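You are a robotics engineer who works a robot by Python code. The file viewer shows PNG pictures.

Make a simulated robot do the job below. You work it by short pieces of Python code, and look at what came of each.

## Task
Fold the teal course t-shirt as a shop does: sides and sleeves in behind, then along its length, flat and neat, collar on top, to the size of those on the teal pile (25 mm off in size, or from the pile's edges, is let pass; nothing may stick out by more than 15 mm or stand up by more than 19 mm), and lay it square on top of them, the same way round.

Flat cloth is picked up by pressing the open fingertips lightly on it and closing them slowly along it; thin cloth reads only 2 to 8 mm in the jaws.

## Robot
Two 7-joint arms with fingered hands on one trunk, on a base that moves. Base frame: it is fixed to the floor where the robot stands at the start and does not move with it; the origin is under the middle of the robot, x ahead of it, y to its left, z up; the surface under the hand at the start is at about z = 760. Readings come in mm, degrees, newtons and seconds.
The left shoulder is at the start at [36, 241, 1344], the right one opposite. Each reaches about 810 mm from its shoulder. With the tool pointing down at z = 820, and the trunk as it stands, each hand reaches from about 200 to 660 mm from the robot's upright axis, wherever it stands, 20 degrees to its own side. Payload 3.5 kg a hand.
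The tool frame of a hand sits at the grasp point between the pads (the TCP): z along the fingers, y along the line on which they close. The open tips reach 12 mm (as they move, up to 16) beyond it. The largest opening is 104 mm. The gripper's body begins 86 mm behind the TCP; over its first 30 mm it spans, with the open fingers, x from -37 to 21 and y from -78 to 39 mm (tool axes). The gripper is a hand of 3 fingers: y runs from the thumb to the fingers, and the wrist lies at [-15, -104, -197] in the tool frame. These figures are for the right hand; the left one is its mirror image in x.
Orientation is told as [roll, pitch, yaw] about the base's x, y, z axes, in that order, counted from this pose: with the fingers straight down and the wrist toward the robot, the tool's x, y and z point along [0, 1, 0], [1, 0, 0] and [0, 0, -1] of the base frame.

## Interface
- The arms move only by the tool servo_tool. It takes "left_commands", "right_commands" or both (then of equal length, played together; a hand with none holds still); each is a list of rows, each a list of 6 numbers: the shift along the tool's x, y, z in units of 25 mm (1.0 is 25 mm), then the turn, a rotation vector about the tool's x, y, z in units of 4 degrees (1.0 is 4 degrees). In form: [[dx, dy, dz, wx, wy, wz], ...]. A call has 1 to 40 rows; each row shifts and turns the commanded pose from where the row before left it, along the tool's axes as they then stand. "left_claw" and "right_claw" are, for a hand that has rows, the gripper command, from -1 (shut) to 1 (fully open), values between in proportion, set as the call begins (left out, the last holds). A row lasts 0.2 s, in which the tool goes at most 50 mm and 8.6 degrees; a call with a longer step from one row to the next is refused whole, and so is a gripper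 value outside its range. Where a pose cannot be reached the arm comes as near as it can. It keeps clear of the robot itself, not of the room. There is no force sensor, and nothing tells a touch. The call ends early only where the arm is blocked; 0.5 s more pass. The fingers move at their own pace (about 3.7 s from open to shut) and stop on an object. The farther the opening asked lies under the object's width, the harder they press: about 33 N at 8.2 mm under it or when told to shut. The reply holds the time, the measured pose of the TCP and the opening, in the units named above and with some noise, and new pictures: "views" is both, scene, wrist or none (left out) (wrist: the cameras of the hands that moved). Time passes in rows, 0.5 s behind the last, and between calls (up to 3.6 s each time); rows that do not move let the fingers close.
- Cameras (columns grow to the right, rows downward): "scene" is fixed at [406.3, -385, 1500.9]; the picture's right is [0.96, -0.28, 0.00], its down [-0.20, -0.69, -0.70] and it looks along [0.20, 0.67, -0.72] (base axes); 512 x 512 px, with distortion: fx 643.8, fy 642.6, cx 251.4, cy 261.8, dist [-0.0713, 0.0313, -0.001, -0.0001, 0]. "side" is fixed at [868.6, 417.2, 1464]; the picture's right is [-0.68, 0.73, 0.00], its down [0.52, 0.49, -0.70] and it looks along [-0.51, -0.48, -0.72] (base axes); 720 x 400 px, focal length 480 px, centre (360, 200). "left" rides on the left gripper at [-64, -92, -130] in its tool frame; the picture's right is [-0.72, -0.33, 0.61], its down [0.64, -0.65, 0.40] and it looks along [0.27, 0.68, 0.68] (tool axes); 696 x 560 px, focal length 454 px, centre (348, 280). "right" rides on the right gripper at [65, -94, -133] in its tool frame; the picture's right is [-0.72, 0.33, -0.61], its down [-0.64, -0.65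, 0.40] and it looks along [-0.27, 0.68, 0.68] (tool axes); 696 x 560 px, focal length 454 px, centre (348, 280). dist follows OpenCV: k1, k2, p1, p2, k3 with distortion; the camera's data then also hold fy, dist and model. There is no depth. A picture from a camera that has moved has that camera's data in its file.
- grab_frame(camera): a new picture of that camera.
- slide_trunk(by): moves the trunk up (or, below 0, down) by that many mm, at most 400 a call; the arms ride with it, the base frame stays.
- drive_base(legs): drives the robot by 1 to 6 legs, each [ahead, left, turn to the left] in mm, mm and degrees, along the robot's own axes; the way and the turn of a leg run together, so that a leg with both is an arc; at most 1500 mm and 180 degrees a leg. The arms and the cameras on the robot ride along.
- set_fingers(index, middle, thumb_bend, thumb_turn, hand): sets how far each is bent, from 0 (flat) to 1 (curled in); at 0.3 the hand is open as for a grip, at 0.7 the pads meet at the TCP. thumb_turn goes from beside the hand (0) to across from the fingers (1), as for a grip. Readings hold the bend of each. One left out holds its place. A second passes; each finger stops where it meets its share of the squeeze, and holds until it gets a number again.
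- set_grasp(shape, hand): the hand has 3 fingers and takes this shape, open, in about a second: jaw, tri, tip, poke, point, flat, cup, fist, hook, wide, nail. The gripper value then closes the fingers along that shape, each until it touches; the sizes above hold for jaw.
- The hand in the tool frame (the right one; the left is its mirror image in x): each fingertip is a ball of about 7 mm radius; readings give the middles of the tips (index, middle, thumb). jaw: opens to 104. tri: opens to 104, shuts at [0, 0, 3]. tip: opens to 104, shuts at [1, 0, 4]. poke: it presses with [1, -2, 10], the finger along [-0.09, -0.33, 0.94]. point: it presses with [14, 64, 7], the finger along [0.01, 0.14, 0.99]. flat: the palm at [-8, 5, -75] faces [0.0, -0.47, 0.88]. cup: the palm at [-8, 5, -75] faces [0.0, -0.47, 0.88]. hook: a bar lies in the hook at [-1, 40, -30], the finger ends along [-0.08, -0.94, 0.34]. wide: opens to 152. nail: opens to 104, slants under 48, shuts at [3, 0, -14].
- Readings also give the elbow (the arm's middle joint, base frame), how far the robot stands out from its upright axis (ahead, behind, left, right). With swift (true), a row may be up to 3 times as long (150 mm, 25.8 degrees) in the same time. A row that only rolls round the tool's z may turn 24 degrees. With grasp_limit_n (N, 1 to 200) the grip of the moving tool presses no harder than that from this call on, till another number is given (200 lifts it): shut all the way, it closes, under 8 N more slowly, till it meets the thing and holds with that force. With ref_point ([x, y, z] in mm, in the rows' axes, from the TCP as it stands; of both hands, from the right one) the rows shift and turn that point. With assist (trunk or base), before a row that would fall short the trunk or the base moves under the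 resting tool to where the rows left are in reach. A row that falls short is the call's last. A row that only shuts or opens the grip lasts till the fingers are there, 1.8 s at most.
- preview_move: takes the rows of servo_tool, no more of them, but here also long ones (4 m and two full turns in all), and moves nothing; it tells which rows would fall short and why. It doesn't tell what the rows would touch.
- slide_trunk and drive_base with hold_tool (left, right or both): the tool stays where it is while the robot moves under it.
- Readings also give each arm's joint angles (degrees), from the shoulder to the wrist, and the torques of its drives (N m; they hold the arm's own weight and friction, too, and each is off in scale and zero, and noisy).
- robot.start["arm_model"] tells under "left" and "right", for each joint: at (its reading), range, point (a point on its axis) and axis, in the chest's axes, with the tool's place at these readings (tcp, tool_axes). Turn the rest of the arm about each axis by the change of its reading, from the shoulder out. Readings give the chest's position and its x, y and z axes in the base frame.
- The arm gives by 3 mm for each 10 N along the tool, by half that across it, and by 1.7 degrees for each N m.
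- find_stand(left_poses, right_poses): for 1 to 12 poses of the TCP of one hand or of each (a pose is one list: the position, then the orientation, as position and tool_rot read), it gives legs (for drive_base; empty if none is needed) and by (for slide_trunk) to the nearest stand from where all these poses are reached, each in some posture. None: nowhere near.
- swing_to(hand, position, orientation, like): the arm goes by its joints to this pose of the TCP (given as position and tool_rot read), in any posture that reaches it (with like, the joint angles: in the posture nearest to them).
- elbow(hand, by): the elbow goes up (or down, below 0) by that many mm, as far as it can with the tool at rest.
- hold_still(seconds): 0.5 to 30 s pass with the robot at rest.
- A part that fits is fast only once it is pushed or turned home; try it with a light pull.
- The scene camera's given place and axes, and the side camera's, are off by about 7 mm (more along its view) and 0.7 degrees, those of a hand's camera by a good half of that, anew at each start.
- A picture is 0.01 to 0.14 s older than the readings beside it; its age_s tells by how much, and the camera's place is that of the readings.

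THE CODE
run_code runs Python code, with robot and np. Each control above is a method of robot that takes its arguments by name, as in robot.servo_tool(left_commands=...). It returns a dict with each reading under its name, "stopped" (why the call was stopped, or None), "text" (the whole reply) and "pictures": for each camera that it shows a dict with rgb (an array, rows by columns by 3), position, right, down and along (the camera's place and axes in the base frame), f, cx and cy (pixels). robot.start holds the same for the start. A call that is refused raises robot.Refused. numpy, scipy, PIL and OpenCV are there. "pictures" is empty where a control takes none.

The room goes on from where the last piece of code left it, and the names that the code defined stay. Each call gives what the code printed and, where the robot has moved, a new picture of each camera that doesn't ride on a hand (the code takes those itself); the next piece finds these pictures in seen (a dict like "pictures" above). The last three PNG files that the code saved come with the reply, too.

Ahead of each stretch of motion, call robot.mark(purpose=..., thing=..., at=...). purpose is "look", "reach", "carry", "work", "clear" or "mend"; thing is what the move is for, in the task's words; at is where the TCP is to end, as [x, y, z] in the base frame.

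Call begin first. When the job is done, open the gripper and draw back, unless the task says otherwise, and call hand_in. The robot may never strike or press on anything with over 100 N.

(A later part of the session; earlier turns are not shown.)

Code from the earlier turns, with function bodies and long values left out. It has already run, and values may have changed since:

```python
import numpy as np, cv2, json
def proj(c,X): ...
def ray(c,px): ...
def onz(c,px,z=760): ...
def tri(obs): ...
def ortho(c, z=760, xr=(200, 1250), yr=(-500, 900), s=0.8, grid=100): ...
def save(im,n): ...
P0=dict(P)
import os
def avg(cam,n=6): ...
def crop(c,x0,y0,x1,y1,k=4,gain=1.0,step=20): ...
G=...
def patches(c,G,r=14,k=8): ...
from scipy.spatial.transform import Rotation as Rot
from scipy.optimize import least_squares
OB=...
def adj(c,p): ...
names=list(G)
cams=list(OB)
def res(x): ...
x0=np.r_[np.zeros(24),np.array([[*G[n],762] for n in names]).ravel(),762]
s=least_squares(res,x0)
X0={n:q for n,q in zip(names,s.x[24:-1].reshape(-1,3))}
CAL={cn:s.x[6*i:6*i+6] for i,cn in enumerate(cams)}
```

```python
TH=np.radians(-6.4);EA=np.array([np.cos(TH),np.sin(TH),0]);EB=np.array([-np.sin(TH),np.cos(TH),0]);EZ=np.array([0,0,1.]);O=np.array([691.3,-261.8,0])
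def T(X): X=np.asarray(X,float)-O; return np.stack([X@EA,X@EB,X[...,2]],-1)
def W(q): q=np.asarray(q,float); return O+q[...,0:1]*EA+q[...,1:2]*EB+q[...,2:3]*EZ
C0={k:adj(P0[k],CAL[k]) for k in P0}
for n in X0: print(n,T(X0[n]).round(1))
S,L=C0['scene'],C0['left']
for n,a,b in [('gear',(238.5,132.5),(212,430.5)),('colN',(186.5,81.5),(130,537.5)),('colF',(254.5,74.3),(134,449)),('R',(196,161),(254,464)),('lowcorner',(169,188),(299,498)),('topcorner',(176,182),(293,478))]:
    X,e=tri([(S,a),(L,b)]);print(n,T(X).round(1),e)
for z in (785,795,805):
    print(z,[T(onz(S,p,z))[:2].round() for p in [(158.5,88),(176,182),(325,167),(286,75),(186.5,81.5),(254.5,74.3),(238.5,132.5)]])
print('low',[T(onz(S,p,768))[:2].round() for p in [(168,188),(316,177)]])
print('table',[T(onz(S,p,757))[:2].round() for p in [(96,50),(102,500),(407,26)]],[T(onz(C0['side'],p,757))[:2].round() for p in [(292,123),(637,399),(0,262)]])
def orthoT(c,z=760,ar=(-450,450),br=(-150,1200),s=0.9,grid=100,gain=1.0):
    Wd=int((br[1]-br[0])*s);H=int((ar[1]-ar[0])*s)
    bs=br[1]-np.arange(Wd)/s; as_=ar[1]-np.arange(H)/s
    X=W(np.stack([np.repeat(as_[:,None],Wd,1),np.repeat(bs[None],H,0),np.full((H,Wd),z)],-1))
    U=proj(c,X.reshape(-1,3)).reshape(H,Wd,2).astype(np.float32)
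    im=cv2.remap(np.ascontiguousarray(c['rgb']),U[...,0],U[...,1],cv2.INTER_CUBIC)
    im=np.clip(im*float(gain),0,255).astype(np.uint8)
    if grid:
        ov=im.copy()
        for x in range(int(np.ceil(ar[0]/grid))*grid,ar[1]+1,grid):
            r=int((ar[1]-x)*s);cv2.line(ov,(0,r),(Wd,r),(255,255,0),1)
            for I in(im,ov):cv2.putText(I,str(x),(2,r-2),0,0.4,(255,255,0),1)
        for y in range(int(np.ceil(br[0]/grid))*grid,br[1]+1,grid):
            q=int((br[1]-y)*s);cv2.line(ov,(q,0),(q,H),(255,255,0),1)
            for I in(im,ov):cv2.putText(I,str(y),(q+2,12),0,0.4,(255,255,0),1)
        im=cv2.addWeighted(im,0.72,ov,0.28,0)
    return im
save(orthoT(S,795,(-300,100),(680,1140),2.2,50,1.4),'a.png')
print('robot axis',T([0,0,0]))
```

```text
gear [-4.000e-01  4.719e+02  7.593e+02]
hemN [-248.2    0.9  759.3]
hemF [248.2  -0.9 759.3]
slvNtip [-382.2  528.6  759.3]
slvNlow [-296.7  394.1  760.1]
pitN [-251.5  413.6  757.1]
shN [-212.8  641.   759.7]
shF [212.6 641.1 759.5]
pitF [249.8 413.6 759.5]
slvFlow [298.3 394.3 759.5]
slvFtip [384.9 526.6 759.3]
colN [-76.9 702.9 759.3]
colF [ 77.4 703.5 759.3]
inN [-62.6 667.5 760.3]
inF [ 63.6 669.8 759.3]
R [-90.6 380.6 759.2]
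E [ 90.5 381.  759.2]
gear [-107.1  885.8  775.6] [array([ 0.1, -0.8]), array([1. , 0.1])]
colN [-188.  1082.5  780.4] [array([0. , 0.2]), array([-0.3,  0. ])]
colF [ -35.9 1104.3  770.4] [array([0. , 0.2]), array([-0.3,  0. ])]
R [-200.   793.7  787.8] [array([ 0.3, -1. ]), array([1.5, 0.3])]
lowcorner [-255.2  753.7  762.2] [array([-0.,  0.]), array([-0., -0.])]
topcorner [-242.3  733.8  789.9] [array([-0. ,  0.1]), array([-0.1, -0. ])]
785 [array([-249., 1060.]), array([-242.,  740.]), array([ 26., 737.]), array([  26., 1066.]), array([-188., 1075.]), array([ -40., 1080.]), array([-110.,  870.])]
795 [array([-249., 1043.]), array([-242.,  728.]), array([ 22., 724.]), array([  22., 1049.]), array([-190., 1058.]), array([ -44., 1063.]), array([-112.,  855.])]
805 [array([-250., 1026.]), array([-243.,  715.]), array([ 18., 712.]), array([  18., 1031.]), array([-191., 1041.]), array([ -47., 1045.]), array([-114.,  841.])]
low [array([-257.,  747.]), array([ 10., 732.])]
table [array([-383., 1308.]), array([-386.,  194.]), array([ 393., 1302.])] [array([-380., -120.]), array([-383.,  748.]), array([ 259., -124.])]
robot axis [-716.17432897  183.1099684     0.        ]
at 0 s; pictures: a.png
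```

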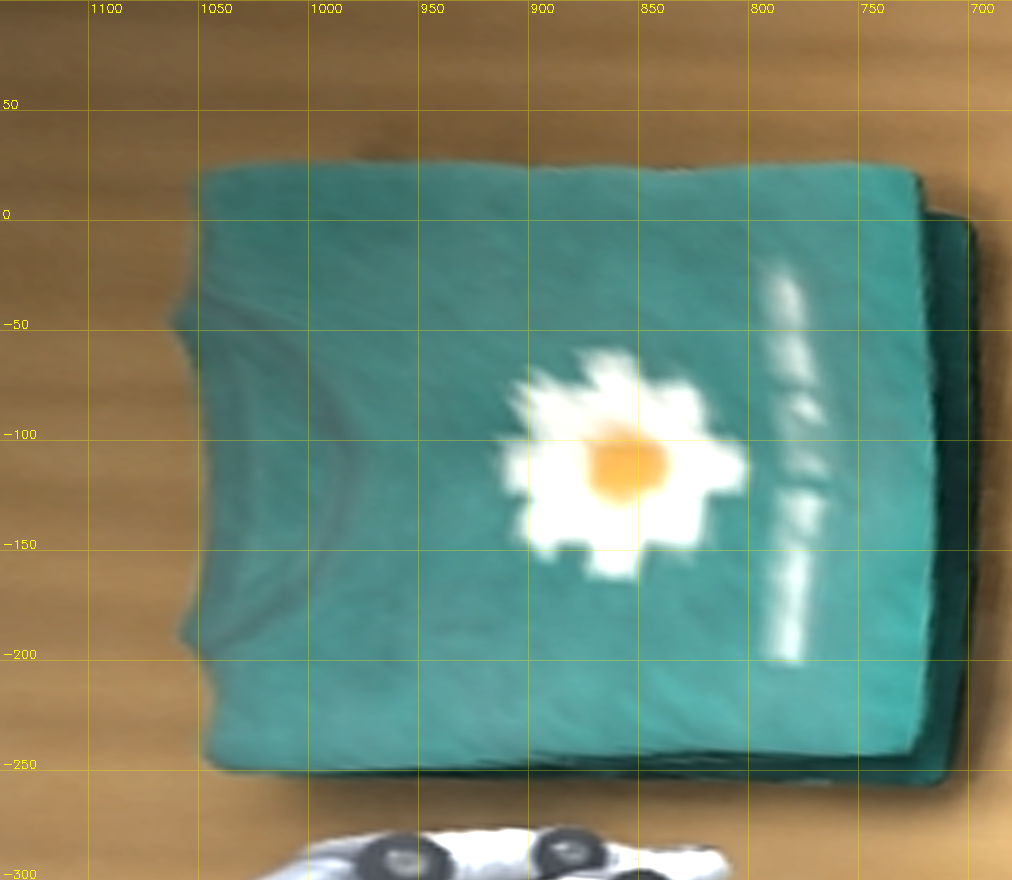

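```python
np.set_printoptions(suppress=True,precision=1,linewidth=160)
R0=np.array([[0,1,0],[1,0,0],[0,0,-1.]]).T
def Rof(rpy): return Rot.from_euler('xyz',rpy,degrees=True).as_matrix()@R0
def rpyof(R): return Rot.from_matrix(R@R0.T).as_euler('xyz',degrees=True)
AM=robot.start['arm_model']
def fk(side,q):
    m=AM[side];R=np.eye(3);t=np.zeros(3);pts=[];axs=[]
    for i in range(7):
        p=np.array(m['point'][i]);a=np.array(m['axis'][i]);a=a/np.linalg.norm(a)
        pts.append(R@p+t);axs.append(R@a)
        Ri=Rot.from_rotvec(a*np.radians(q[i]-m['at'][i])).as_matrix()
        t=R@(p-Ri@p)+t;R=R@Ri
    return R@np.array(m['tcp'])+t,R@np.array(m['tool_axes']).T,np.array(pts),np.array(axs)
def ik(side,p,R,chest,q0=None):
    cp,cR=chest;pl=cR.T@(p-cp);Rl=cR.T@R
    lo,hi=np.array(AM[side]['range']).T
    q0=np.array(AM[side]['at'] if q0 is None else q0,float);q0=np.clip(q0,lo+1,hi-1)
    def f(q):
        a,b,_,_=fk(side,q)
        return np.r_[a-pl,np.degrees(Rot.from_matrix(b.T@Rl).as_rotvec())*3,0.01*(q-q0),0.5*((q-(lo+hi)/2)/((hi-lo)/2))**5]
    s=least_squares(f,q0,bounds=(lo,hi));return s.x,np.linalg.norm(s.fun[:6]),cp+cR@fk(side,s.x)[2][3]
def chest_at(a,b,hd,dz):
    Rz=Rot.from_euler('z',-6.4+hd,degrees=True).as_matrix()
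    return W([a,b,0])+Rz@np.array([15.6,0,1345.1+dz]),Rz@np.array(robot.start['chest axes']).T
keys=[(-136,772,0),(-20,1030,0),(-300,775,-30),(-50,772,0),(-280,1010,0),(-70,775,25)]
for dz in (0,-80,-150):
    print('dz',dz)
    for a,z,pt in keys:
        q,e,el=ik('right',W([a,25,z]),Rof([0,pt,-6.4]),chest_at(-618,335,0,dz));print((a,z,pt),q,round(e,1),T(el))
Lp=[list(W([a,642,z]))+[0,pt,-6.4] for a,z,pt in keys];Rp=[list(W([a,25,z]))+[0,pt,-6.4] for a,z,pt in keys]
print(robot.find_stand(left_poses=Lp,right_poses=Rp)['text'])
print(Rof([0,-30,0])[:,2])
save(crop(P0['side'],380,0,720,340,3,1.2),'a.png')
```

```text
dz 0
(-136, 772, 0) [ 13.7  21.4 -16.9  67.4  18.1 -37.3  10.4] 0.0 [-500.3   -7.8 1071.1]
(-20, 1030, 0) [ 39.3  17.7  -6.   80.4  17.9 -78.8   2.8] 0.0 [-386.9    5.7 1130.5]
(-300, 775, -30) [-26.9  11.4   2.7  84.5  -7.   11.8  18.5] 0.0 [-702.5   33.5 1072.8]
(-50, 772, 0) [ 37.4  12.7 -15.8  29.6  26.7 -26.6  -7.5] 0.0 [-390.2   36.1 1117.5]
(-280, 1010, 0) [-11.1  17.9  13.5 139.6  21.7 -90.1   5.2] 0.0 [-622.4   -4.6 1060.7]
(-70, 775, 25) [ 51.1   8.   -2.8  11.4  10.3 -43.2  -9.2] 22.8 [-339.2   54.1 1168.2]
dz -80
(-136, 772, 0) [  9.8  21.9  -8.9  87.3  17.4 -54.8   8.8] 0.0 [-518.5  -14.   988.7]
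(-20, 1030, 0) [ 46.8  18.1  -5.1  84.8  18.6 -90.7   3.2] 0.0 [-361.3    3.3 1078.4]
(-300, 775, -30) [-35.7  15.4   3.7 107.   -9.5  -2.4  25.3] 0.0 [-739.4   12.7 1018.4]
(-50, 772, 0) [ 28.5  17.5 -12.2  62.   19.2 -48.8   2.8] 0.0 [-430.2    9.8 1016.4]
(-280, 1010, 0) [ -0.6  40.9  10.6 144.   40.  -99.7  27.3] 8.4 [-566.1 -107.1 1038.7]
(-70, 775, 25) [ 49.4  11.5 -10.   31.5  16.5 -66.1  -5. ] 0.0 [-346.3   39.5 1082.5]
dz -150
(-136, 772, 0) [ 10.5  21.2  -3.5  99.7  17.8 -69.    7.2] 0.0 [-514.8  -12.7  919.1]
(-20, 1030, 0) [ 55.5  18.7  -5.8  84.9  19.8 -99.3   3.9] 0.0 [-336.3    0.7 1044.6]
(-300, 775, -30) [-41.3  20.2   5.6 123.4  -7.4 -14.1  28.1] 0.0 [-757.   -12.2  970.8]
(-50, 772, 0) [ 27.9  18.4  -8.3  76.6  18.1 -63.2   3.8] 0.0 [-433.2    3.1  946.9]
(-280, 1010, 0) [  14.7   57.1    7.2  144.    58.8 -103.4   41.5] 12.1 [-520.5 -160.7 1043.2]
(-70, 775, 25) [ 45.7  14.1  -9.   52.9  16.8 -83.3  -1.5] 0.0 [-360.7   25.3  999.8]
legs: [[75.0, 225.0, 0.0]]
by: -200.0
[ 0.5  0.  -0.9]
at 0 s; pictures: scene, side, a.png
```

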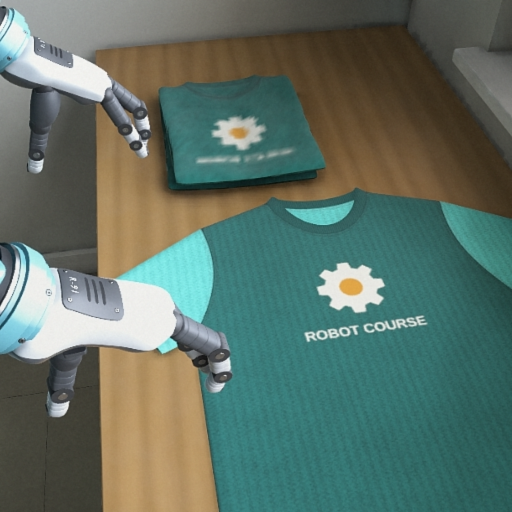

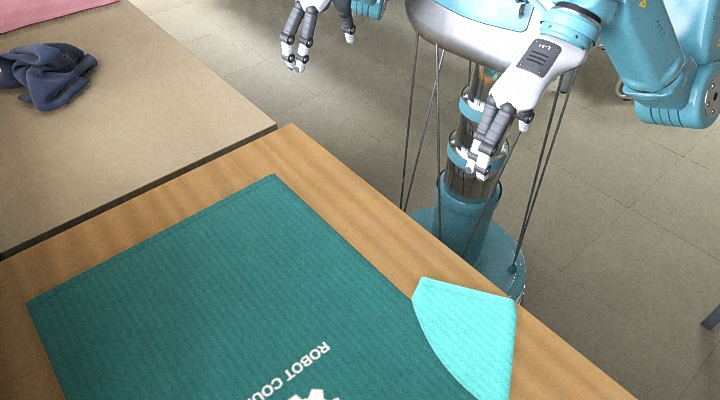

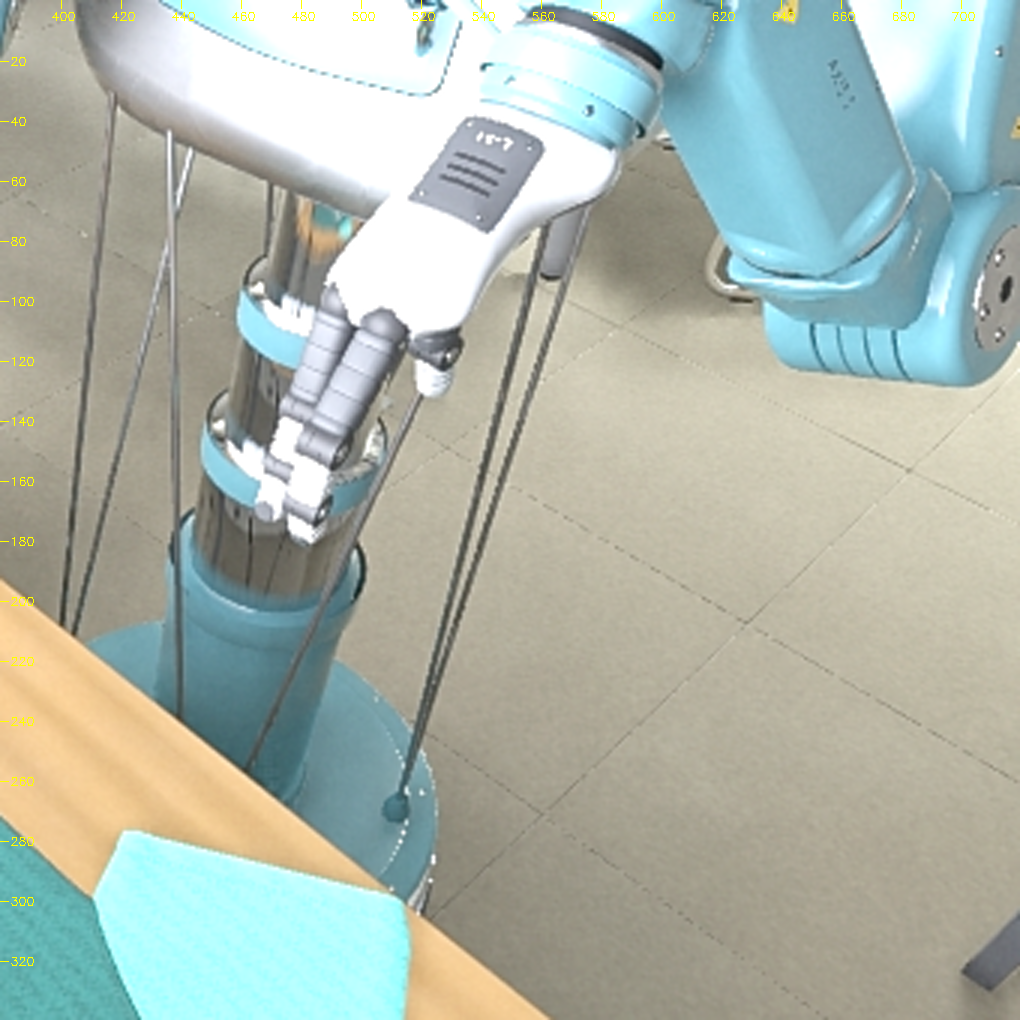

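```python
LOG=[]
def show(r,tq=True):
    LOG.append({k:v for k,v in r.items() if k!='pictures'})
    print('t',r['time_s'],'stopped',r['stopped'],'base',r['robot x, y, heading'])
    for s in('left','right'):
        print(s,'T',T(r[s+'_position']),'rot',r[s+'_tool_rot'],'gap',r[s+'_finger_gap'],'tips',r[s+'_fingertips'])
        if tq: print('   q',r[s+'_joint angles'],'tq',r[s+'_joint torques'])
robot.mark(purpose='reach',thing='teal course t-shirt, near fold line',at=list(W([-136,642,770])))
r=robot.drive_base(legs=[[96.5,147.8,-6.4]]);show(r)
r=robot.slide_trunk(by=-70);show(r);print(r['text'])
```

```text
t 1.8 stopped None base [106.9, 142.4, -6.9]
left T [-231.5  555.3 1070.2] rot [0.0, 0.0, -6.6] gap 103.7 tips [[-5.8, 58.0, 2.2], [10.2, 59.0, 3.5], [0.0, -58.9, 2.1]]
   q [14.4, 21.9, -12.5, 137.3, 14.3, -106.7, 25.4] tq [6.47, 2.41, 2.14, 3.53, -0.17, 0.59, 0.01]
right T [-231.3  232.6 1082.8] rot [0.0, 0.1, -6.6] gap 103.6 tips [[6.8, 58.1, 2.6], [-11.2, 59.3, 4.5], [0.0, -59.1, 2.4]]
   q [21.1, 1.6, -29.7, 131.4, -8.3, -114.3, 25.3] tq [5.6, -2.18, 1.37, 4.51, -0.27, 0.44, 0.07]
t 3.3 stopped None base [107.1, 142.8, -6.9]
left T [-232.  555. 1001.] rot [0.0, -0.1, -6.7] gap 103.7 tips [[-5.8, 58.0, 2.2], [10.2, 59.0, 3.5], [0.0, -58.9, 2.1]]
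   q [14.5, 21.5, -11.8, 140.0, 13.8, -107.9, 25.1] tq [6.08, 2.65, 1.5, 3.34, -0.29, 0.65, 0.01]
right T [-231.4  232.3 1014. ] rot [0.1, 0.0, -6.7] gap 103.6 tips [[6.8, 58.1, 2.6], [-11.2, 59.3, 4.5], [0.0, -59.1, 2.4]]
   q [18.1, -5.3, -26.7, 134.0, -16.1, -114.0, 16.4] tq [4.8, -3.0, 0.18, 4.16, -0.11, 0.57, 0.13]
time_s: 3.3
left_position: [522.6, 315.6, 1001.0]
left_tool_rot: [0.0, -0.1, -6.7]
left_finger_gap: 103.7
left_shape: jaw
left_bend: [0.3, 0.3, 0.3, 0.97]
left_fingertips: [[-5.8, 58.0, 2.2], [10.2, 59.0, 3.5], [0.0, -58.9, 2.1]]
left_joint angles: [14.5, 21.5, -11.8, 140.0, 13.8, -107.9, 25.1]
left_joint torques: [6.08, 2.65, 1.5, 3.34, -0.29, 0.65, 0.01]
left_elbow: [270.0, 471.0, 1000.0]
right_position: [487.2, -5.2, 1014.0]
right_tool_rot: [0.1, 0.0, -6.7]
right_finger_gap: 103.6
right_shape: jaw
right_bend: [0.3, 0.3, 0.3, 0.97]
right_fingertips: [[6.8, 58.1, 2.6], [-11.2, 59.3, 4.5], [0.0, -59.1, 2.4]]
right_joint angles: [18.1, -5.3, -26.7, 134.0, -16.1, -114.0, 16.4]
right_joint torques: [4.8, -3.0, 0.18, 4.16, -0.11, 0.57, 0.13]
right_elbow: [225.0, -73.0, 989.0]
trunk travel left (down, up): [-369.0, 385.0]
robot x, y, heading: [107.1, 142.8, -6.9]
stands out: [470.0, 240.0, 410.0, 300.0]
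chest position: [133.2, 138.9, 1275.1]
chest axes: [[0.9901, -0.1163, -0.0783], [0.1167, 0.9932, 0.0001], [0.0778, -0.0092, 0.9969]]
at 3 s; pictures: scene, side
```

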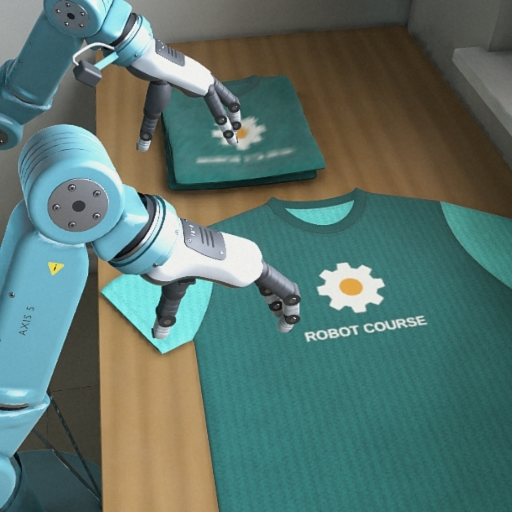

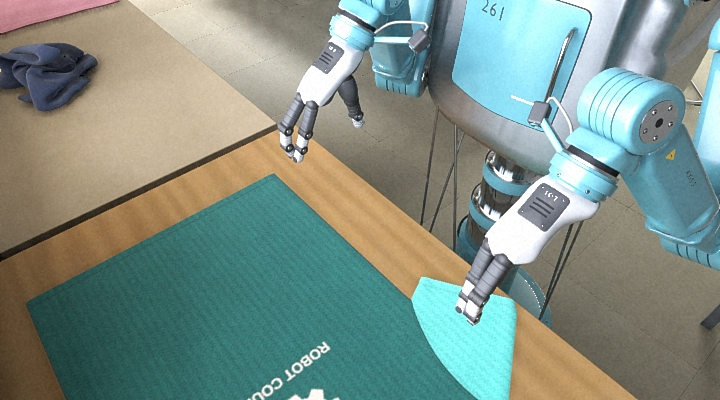

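```python
def getcam(cn,n=3):
    c=avg(cn,n)
    if cn in('scene','side'): return adj(c,CAL[cn])
    # hand cameras: correction is kept in the camera's own axes
    B0=np.array([P0[cn][k] for k in('right','down','along')]).T;B=np.array([c[k] for k in('right','down','along')]).T
    M=B@B0.T
    return adj(c,np.r_[M@CAL[cn][:3],M@CAL[cn][3:]])
V1={k:getcam(k) for k in('left','right','scene','side')}
CMD={}
def sync(r,sides=('left','right')):
    for s in sides: CMD[s]=(np.array(r[s+'_position'],float),Rof(r[s+'_tool_rot']))
sync(r)
def pose(q):  # a,b,z,roll,pitch,yaw in table axes
    return W(q[:3]),Rot.from_rotvec([0,0,TH]).as_matrix()@Rof(q[3:6])
def cur(s):
    p,R=CMD[s];return np.r_[T(p),rpyof(Rot.from_rotvec([0,0,-TH]).as_matrix()@R)]
def rows_for(s,path):
    p,R=CMD[s];rows=[]
    for q in path:
        p2,R2=pose(np.asarray(q,float))
        rows.append([float(x) for x in np.r_[R.T@(p2-p)/25,np.degrees(Rot.from_matrix(R.T@R2).as_rotvec())/4]]);p,R=p2,R2
    return rows,(p,R)
def go(L=None,Rr=None,lc=None,rc=None,preview=False,quiet=False,**kw):
    a={};end={}
    for s,path,c in(('left',L,lc),('right',Rr,rc)):
        if path is not None:
            a[s+'_commands'],end[s]=rows_for(s,path)
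            if c is not None and not preview: a[s+'_claw']=float(np.clip(c/52-1,-1,1))
    if preview: 
        x=robot.preview_move(**a);print(x['text']);return x
    r=robot.servo_tool(**a,**kw);CMD.update(end)
    if not quiet:
        show(r)
        for s in end: print(s,'err',(T(r[s+'_position'])-cur(s)[:3]).round(1))
    if r['stopped']: print(r['text'])
    return r
def ease(n): t=np.arange(1,n+1)/n; return 0.5*t+0.5*(3*t*t-2*t**3)
def bez(pts,n,e=True):
    pts=np.array(pts,float);ts=ease(n) if e else np.arange(1,n+1)/n;out=[]
    for t in ts:
        q=pts
        while len(q)>1:q=q[:-1]*(1-t)+q[1:]*t
        out.append(q[0])
    return np.array(out)
Lp=bez([cur('left'),[-136,641,900,0,0,0],[-136,641,790,0,0,0]],11)
Rp=bez([cur('right'),[-136,26,900,0,0,0],[-136,26,790,0,0,0]],11)
go(Lp,Rp,preview=True)
r=go(Lp,Rp,60,60)
V2={k:getcam(k) for k in('left','right','scene','side')}
save(V1['left']['rgb'],'a.png');save(V2['left']['rgb'],'b.png');save(V2['right']['rgb'],'c.png')
```

```text
every row is in reach
left fingertips at the last pose, as now bent (base frame): [[684.0, 378.0, 786.0], [687.0, 395.0, 785.0], [569.0, 397.0, 787.0]]
right fingertips at the last pose, as now bent (base frame): [[617.0, -222.0, 786.0], [616.0, -239.0, 785.0], [500.0, -215.0, 787.0]]
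t 6.1 stopped None base [107.2, 142.8, -6.9]
left T [-135.8  640.9  789.5] rot [0.0, 0.2, -6.2] gap 59.1 tips [[-6.1, 37.4, 4.3], [10.5, 36.8, 2.7], [0.2, -38.3, 3.0]]
   q [10.8, 22.1, -8.6, 90.3, 16.6, -57.0, 10.2] tq [7.04, 3.46, 2.46, 5.35, -0.04, 0.53, 0.02]
right T [-136.    26.7  789.2] rot [0.1, 0.1, -6.3] gap 57.5 tips [[6.5, 37.8, 3.5], [-10.9, 37.7, 3.6], [0.2, -38.6, 2.9]]
   q [11.4, 22.0, -8.5, 89.5, 17.5, -56.5, 8.8] tq [6.01, 4.02, 2.73, 5.8, -0.06, 0.54, 0.05]
left err [ 0.2 -0.1 -0.5]
right err [-0.   0.7 -0.8]
at 6 s; pictures: scene, side, a.png, b.png, c.png
```

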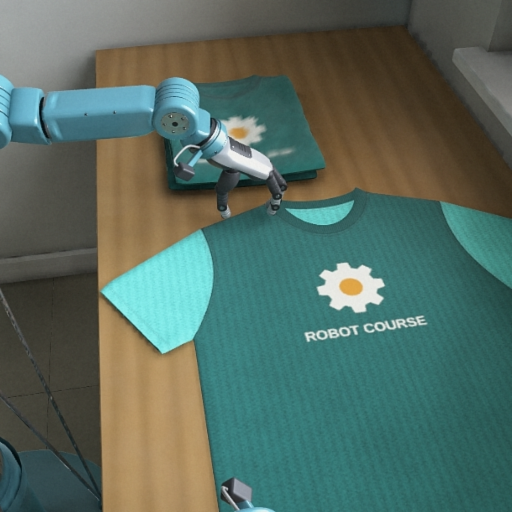

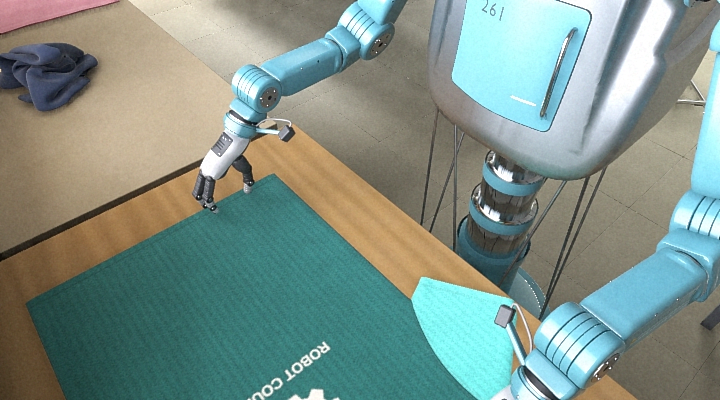

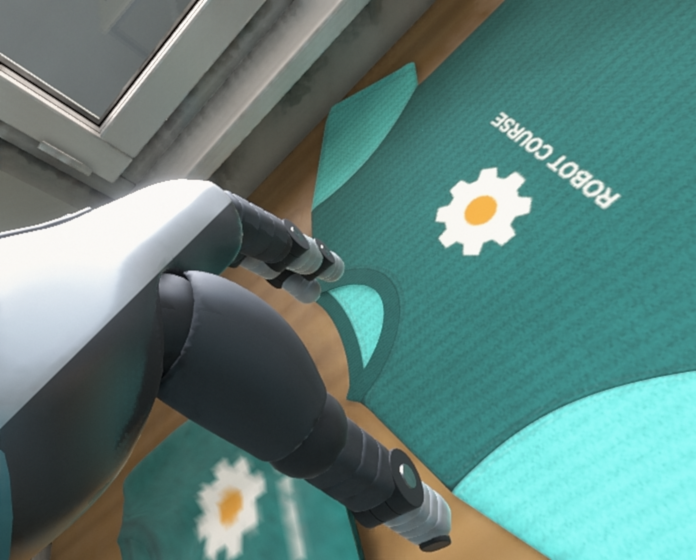

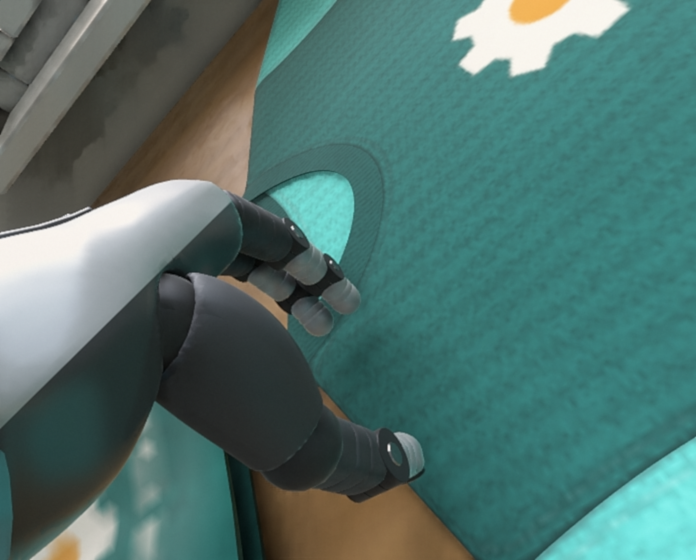

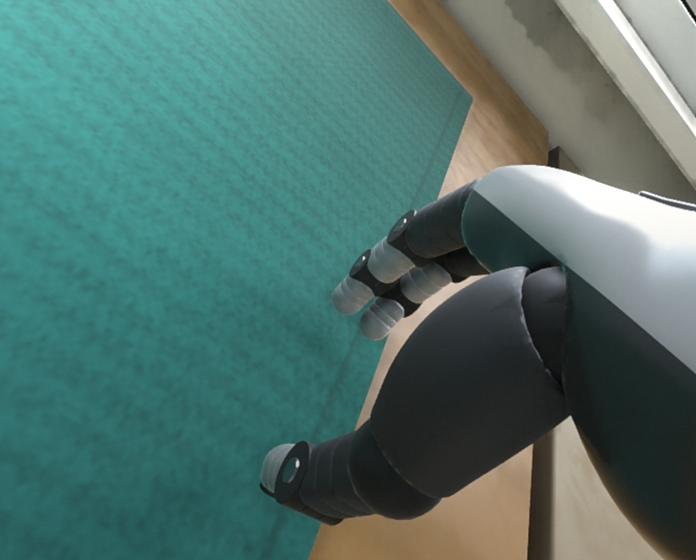

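```python
def blob(c,p,r=45):
    u=proj(c,np.array([p]))[0];im=c['rgb'].astype(int)
    m=((im[...,0]-im[...,2]>70)&(im[...,0]>150)).astype(np.uint8)
    n,lab,st,ce=cv2.connectedComponentsWithStats(m)
    d=[np.linalg.norm(ce[i]-u) if st[i,4]>40 else 1e9 for i in range(n)];i=int(np.argmin(d));return ce[i],u
g1=blob(V1['left'],X0['gear']);print(g1)
print('gear',T(tri([(V1['left'],g1[0]),(C0['left'],OB['left']['gear']),(C0['scene'],OB['scene']['gear'])])[0]))
gp=blob(V1['left'],W([-110,875,783]));print(gp);X,e=tri([(V1['left'],gp[0]),(C0['scene'],(238.5,132.5))]);print('pile gear',T(X),e)
def mk(c,z,ar,br,s,side=None,r=None):
    im=orthoT(c,z,ar,br,s,50)
    for n,q in X0.items():
        t=T(q);cv2.circle(im,(int((br[1]-t[1])*s),int((ar[1]-t[0])*s)),4,(255,0,0),1)
    if side:
        for tp in r[side+'_fingertips']:
            t=T(np.array(r[side+'_position'])+Rof(r[side+'_tool_rot'])@np.array(tp));cv2.circle(im,(int((br[1]-t[1])*s),int((ar[1]-t[0])*s)),int(7*s),(255,0,255),1)
    return im
save(mk(V2['left'],760,(-240,300),(400,800),2,'left',r),'a.png')
save(mk(V2['right'],760,(-240,300),(-150,250),2,'right',r),'b.png')
save(mk(V1['left'],760,(-300,420),(300,1100),1.3),'c.png')
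```

```text
(array([480.2, 210. ]), array([478.6, 210. ]))
gear [ -0.6 471.1 759. ]
(array([229.9, 506.7]), array([226.6, 510.3]))
pile gear [-110.7  866.2  786.7] [array([-0.7, -0.2]), array([-0.1,  0.4])]
at 6 s; pictures: a.png, b.png, c.png
```

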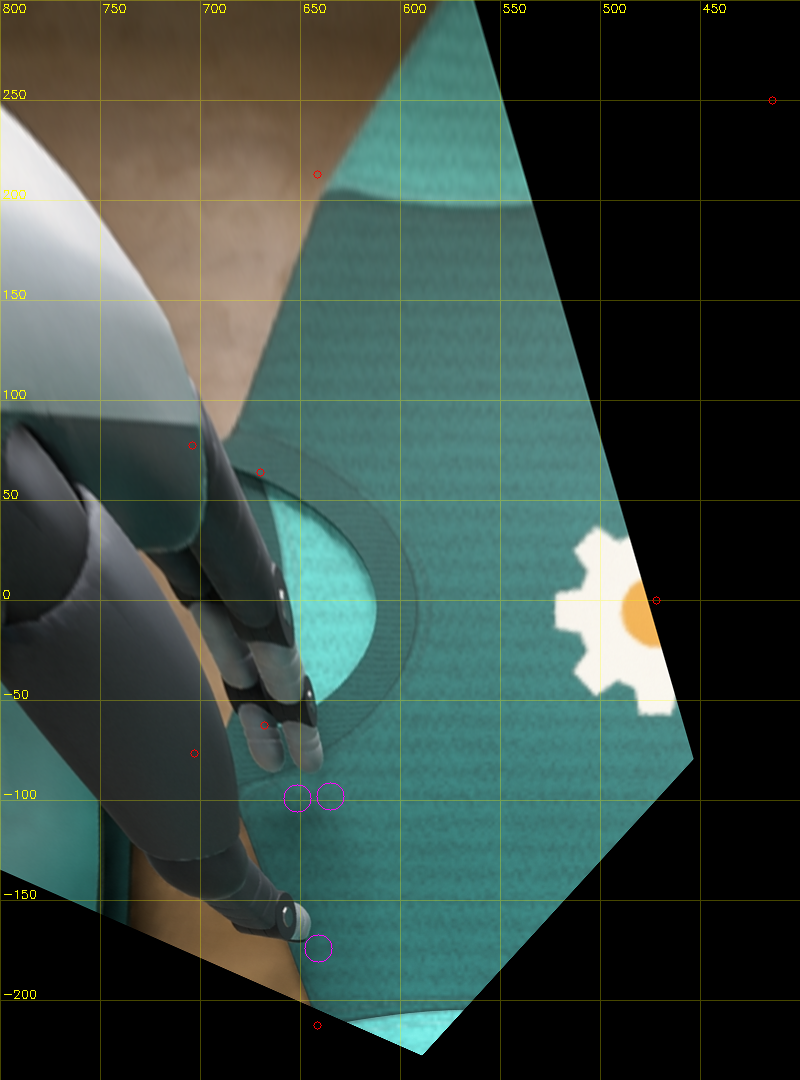

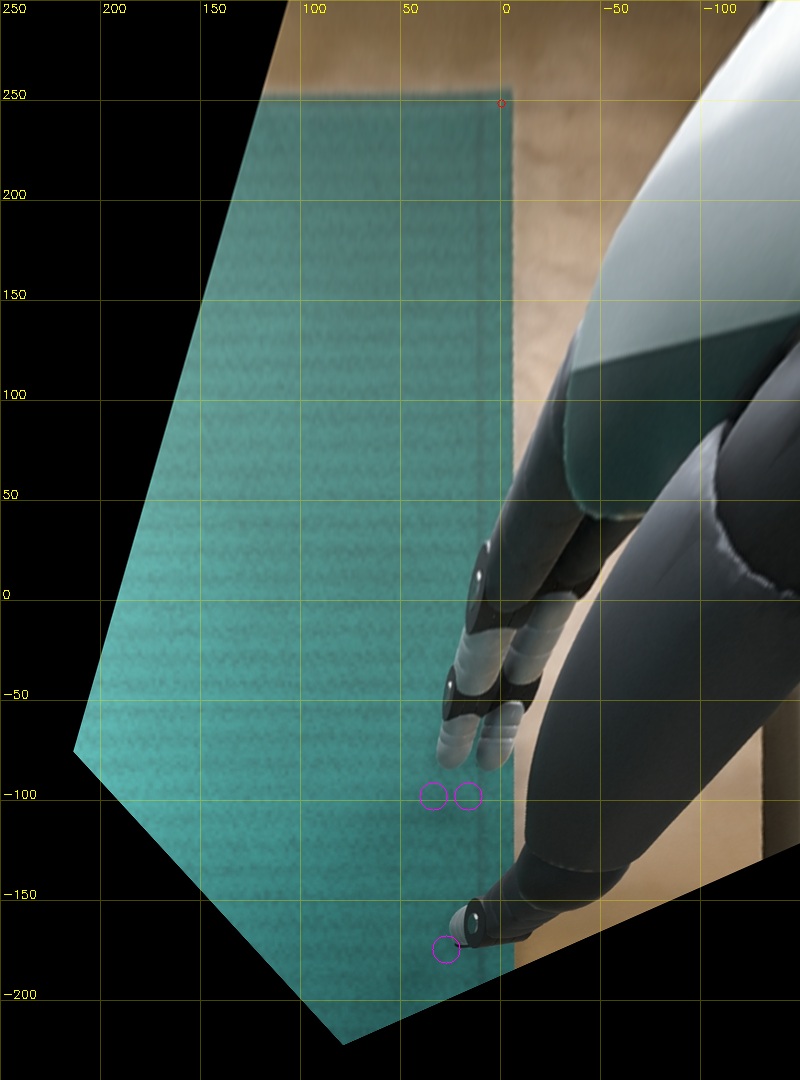

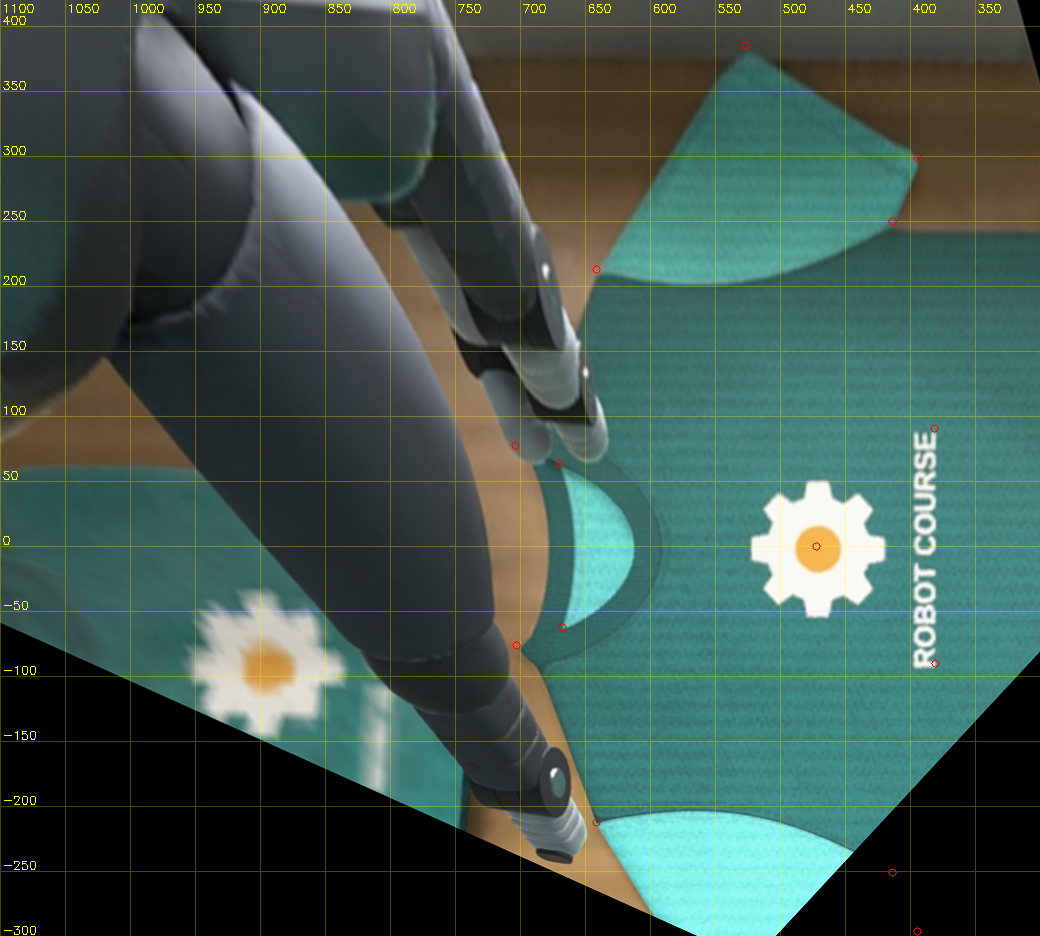

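```python
def force(s,r1,r0):
    p,R,pts,axs=fk(s,r1[s+'_joint angles']);cR=np.array(r1['chest axes']).T
    J=np.array([np.cross(a,p-q) for a,q in zip(axs,pts)])/1000
    d=np.array(r1[s+'_joint torques'])-np.array(r0[s+'_joint torques'])
    w=np.array([1,1,1,1,3,3,3])
    F=cR@np.linalg.lstsq(J*w[:,None],d*w,rcond=None)[0]
    return -np.array([F@EA,F@EB,F[2]])
def both(z,n,bl=638,br=23,a=-136,**kw):
    return go(bez([cur('left'),[a,bl,z,0,0,0]],n),bez([cur('right'),[a,br,z,0,0,0]],n),**kw)
ra=both(773,3)
rb=both(767.5,2)
for s in('left','right'): print(s,force(s,ra,r),force(s,rb,ra))
V={k:getcam(k,1) for k in('left','right')}
save(V['left']['rgb'],'b.png');save(V['right']['rgb'],'c.png')
```

```text
t 7.2 stopped None base [107.1, 142.8, -6.9]
left T [-136.1  638.4  773.2] rot [0.0, 0.0, -6.2] gap 59.1 tips [[-6.1, 37.4, 4.3], [10.5, 36.8, 2.7], [0.2, -38.3, 3.0]]
   q [10.8, 21.1, -9.2, 87.2, 15.8, -53.8, 10.0] tq [5.88, 2.7, 1.46, 4.61, 0.06, 0.38, 0.04]
right T [-135.9   23.5  773.3] rot [0.0, -0.1, -6.1] gap 57.6 tips [[6.5, 37.8, 3.5], [-12.0, 36.5, 4.2], [0.2, -38.6, 2.9]]
   q [11.5, 21.8, -8.9, 85.9, 17.9, -53.0, 7.7] tq [4.69, 3.5, 2.55, 4.72, -0.12, 0.29, 0.08]
left err [-0.1  0.4  0.2]
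right err [0.1 0.5 0.3]
t 7.9 stopped None base [107.1, 142.8, -6.9]
left T [-135.4  638.4  772.7] rot [0.0, -0.5, -6.2] gap 59.4 tips [[-6.1, 37.4, 4.3], [10.8, 36.4, 4.6], [-0.1, -38.9, 3.1]]
   q [10.8, 21.0, -9.2, 86.7, 15.6, -52.9, 9.9] tq [3.93, 2.38, 0.39, 1.26, 0.02, -0.22, -0.08]
right T [-135.4   23.5  772.8] rot [0.1, -0.2, -6.2] gap 61.0 tips [[6.5, 37.8, 3.5], [-11.3, 36.8, 4.0], [0.2, -38.6, 2.9]]
   q [11.8, 21.6, -9.0, 85.3, 17.9, -52.7, 7.6] tq [2.44, 2.83, 0.67, 0.42, -0.26, -0.44, -0.15]
left err [0.6 0.4 5.2]
right err [0.6 0.5 5.3]
left [-0.9  1.   3.4] [-2.7 -0.3  9.2]
right [-0.7 -0.   3.5] [-4.1  0.2 12.3]
at 8 s; pictures: scene, side, b.png, c.png
```

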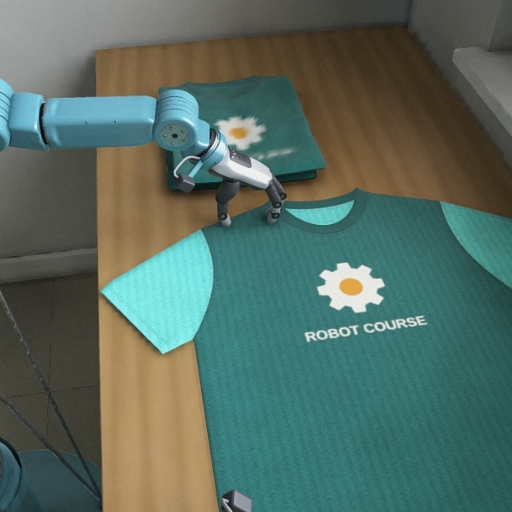

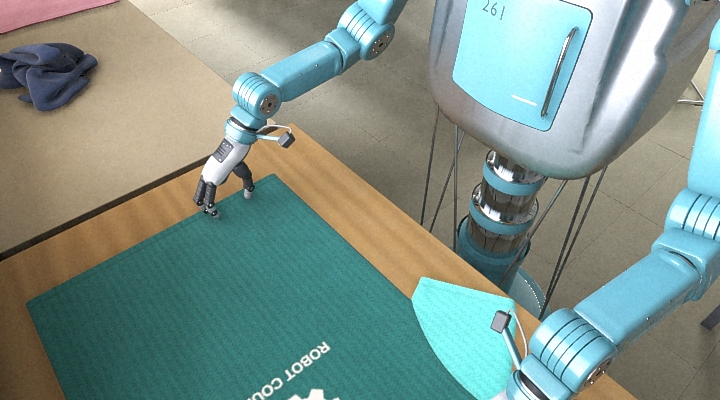

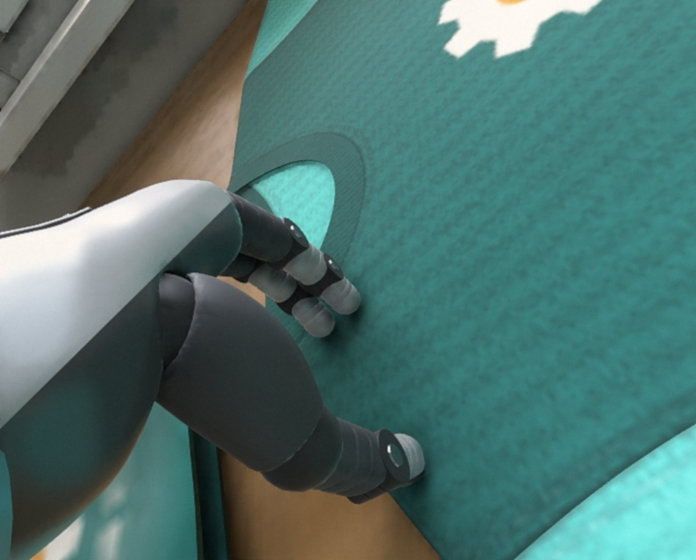

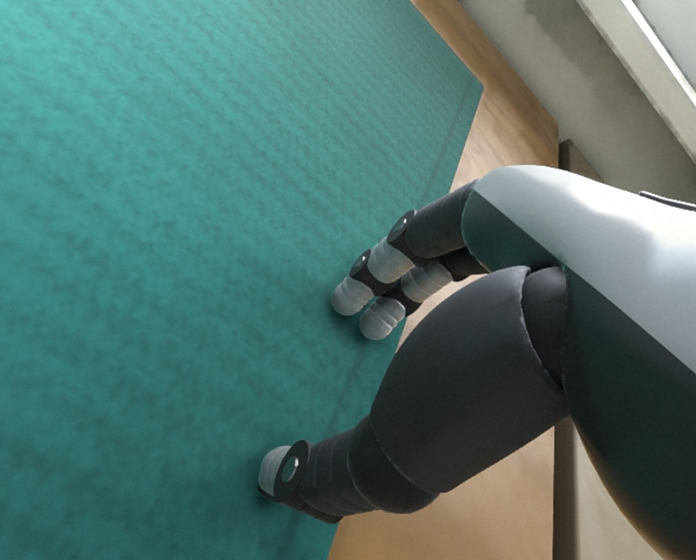

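```python
def hold(s,n,z=None):
    q=cur(s).copy()
    if z is not None:q[2]=z
    return np.repeat(q[None],n,0)
rc_=go(hold('left',11,770),hold('right',11,770),0,0)
for s in('left','right'): print(s,force(s,rc_,ra))
V={k:getcam(k,1) for k in('left','right')}
save(V['left']['rgb'],'b.png');save(V['right']['rgb'],'c.png')
```

```text
t 10.7 stopped None base [107.1, 142.8, -6.9]
left T [-134.8  637.6  773.6] rot [-0.2, -0.2, -6.2] gap 0.4 tips [[-5.6, 4.7, 5.8], [11.0, 5.5, 4.3], [0.4, -13.7, 3.8]]
   q [11.1, 21.0, -9.2, 86.9, 15.9, -53.6, 9.9] tq [4.11, 3.52, 0.9, 1.97, -0.12, -0.28, -0.1]
right T [-135.4   23.5  774. ] rot [0.1, -0.2, -6.2] gap 0.0 tips [[6.4, 3.7, 5.0], [-12.0, 4.5, 4.7], [-0.6, -15.9, 4.7]]
   q [11.7, 21.8, -8.9, 85.7, 18.0, -53.0, 7.6] tq [2.95, 3.89, 1.24, 1.51, -0.14, -0.38, -0.05]
left err [ 1.2 -0.4  3.6]
right err [0.6 0.5 4. ]
left [-0.3 -1.5  5.6]
right [-1.4  0.7  7.5]
at 11 s; pictures: scene, side, b.png, c.png
```

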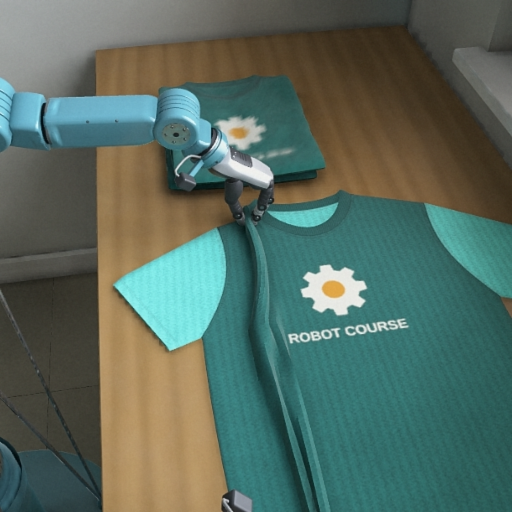

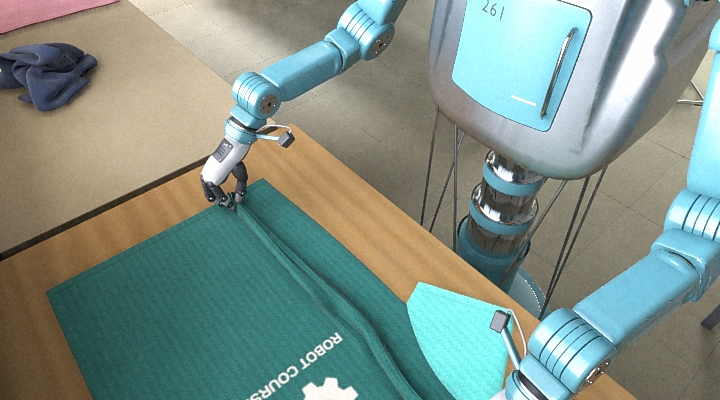

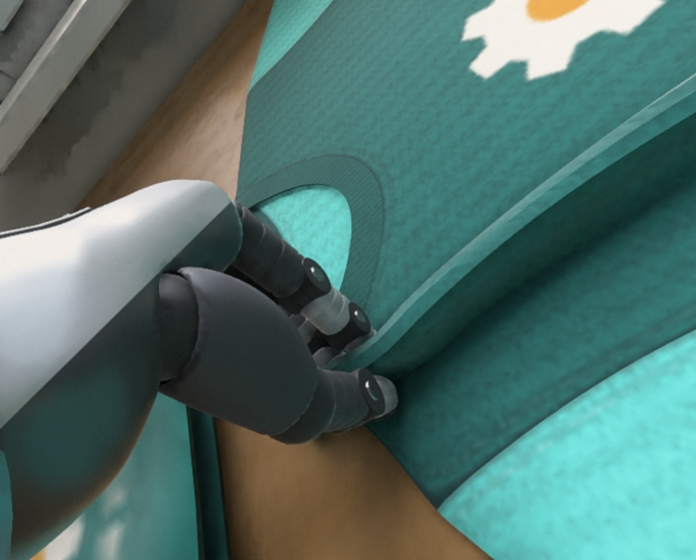

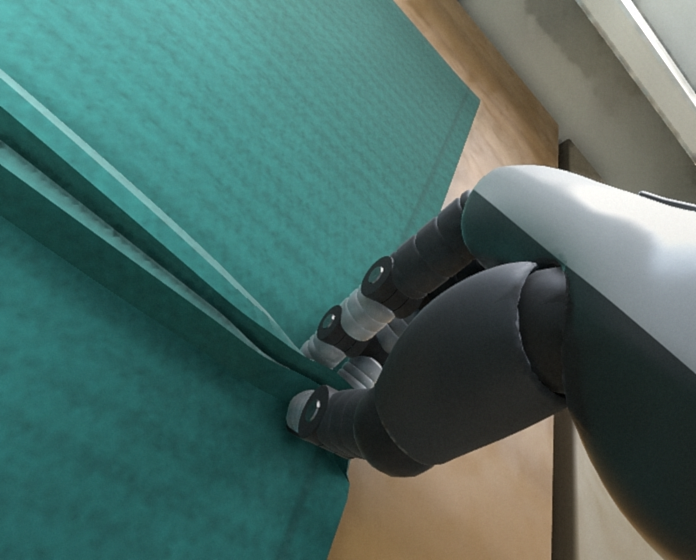

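```python
def maps(z=761,ar=(-420,420),br=(-100,800),s=1.1,names=('a.png','b.png'),n=2):
    global VS
    VS={k:getcam(k,n) for k in('scene','side')}
    for k,nm in zip(('scene','side'),names): save(orthoT(VS[k],z,ar,br,s,50,1.15),nm)
maps()
save(crop(V['right'],200,280,420,480,5,1.3),'c.png')
```

```text
at 12 s; pictures: a.png, b.png, c.png
```

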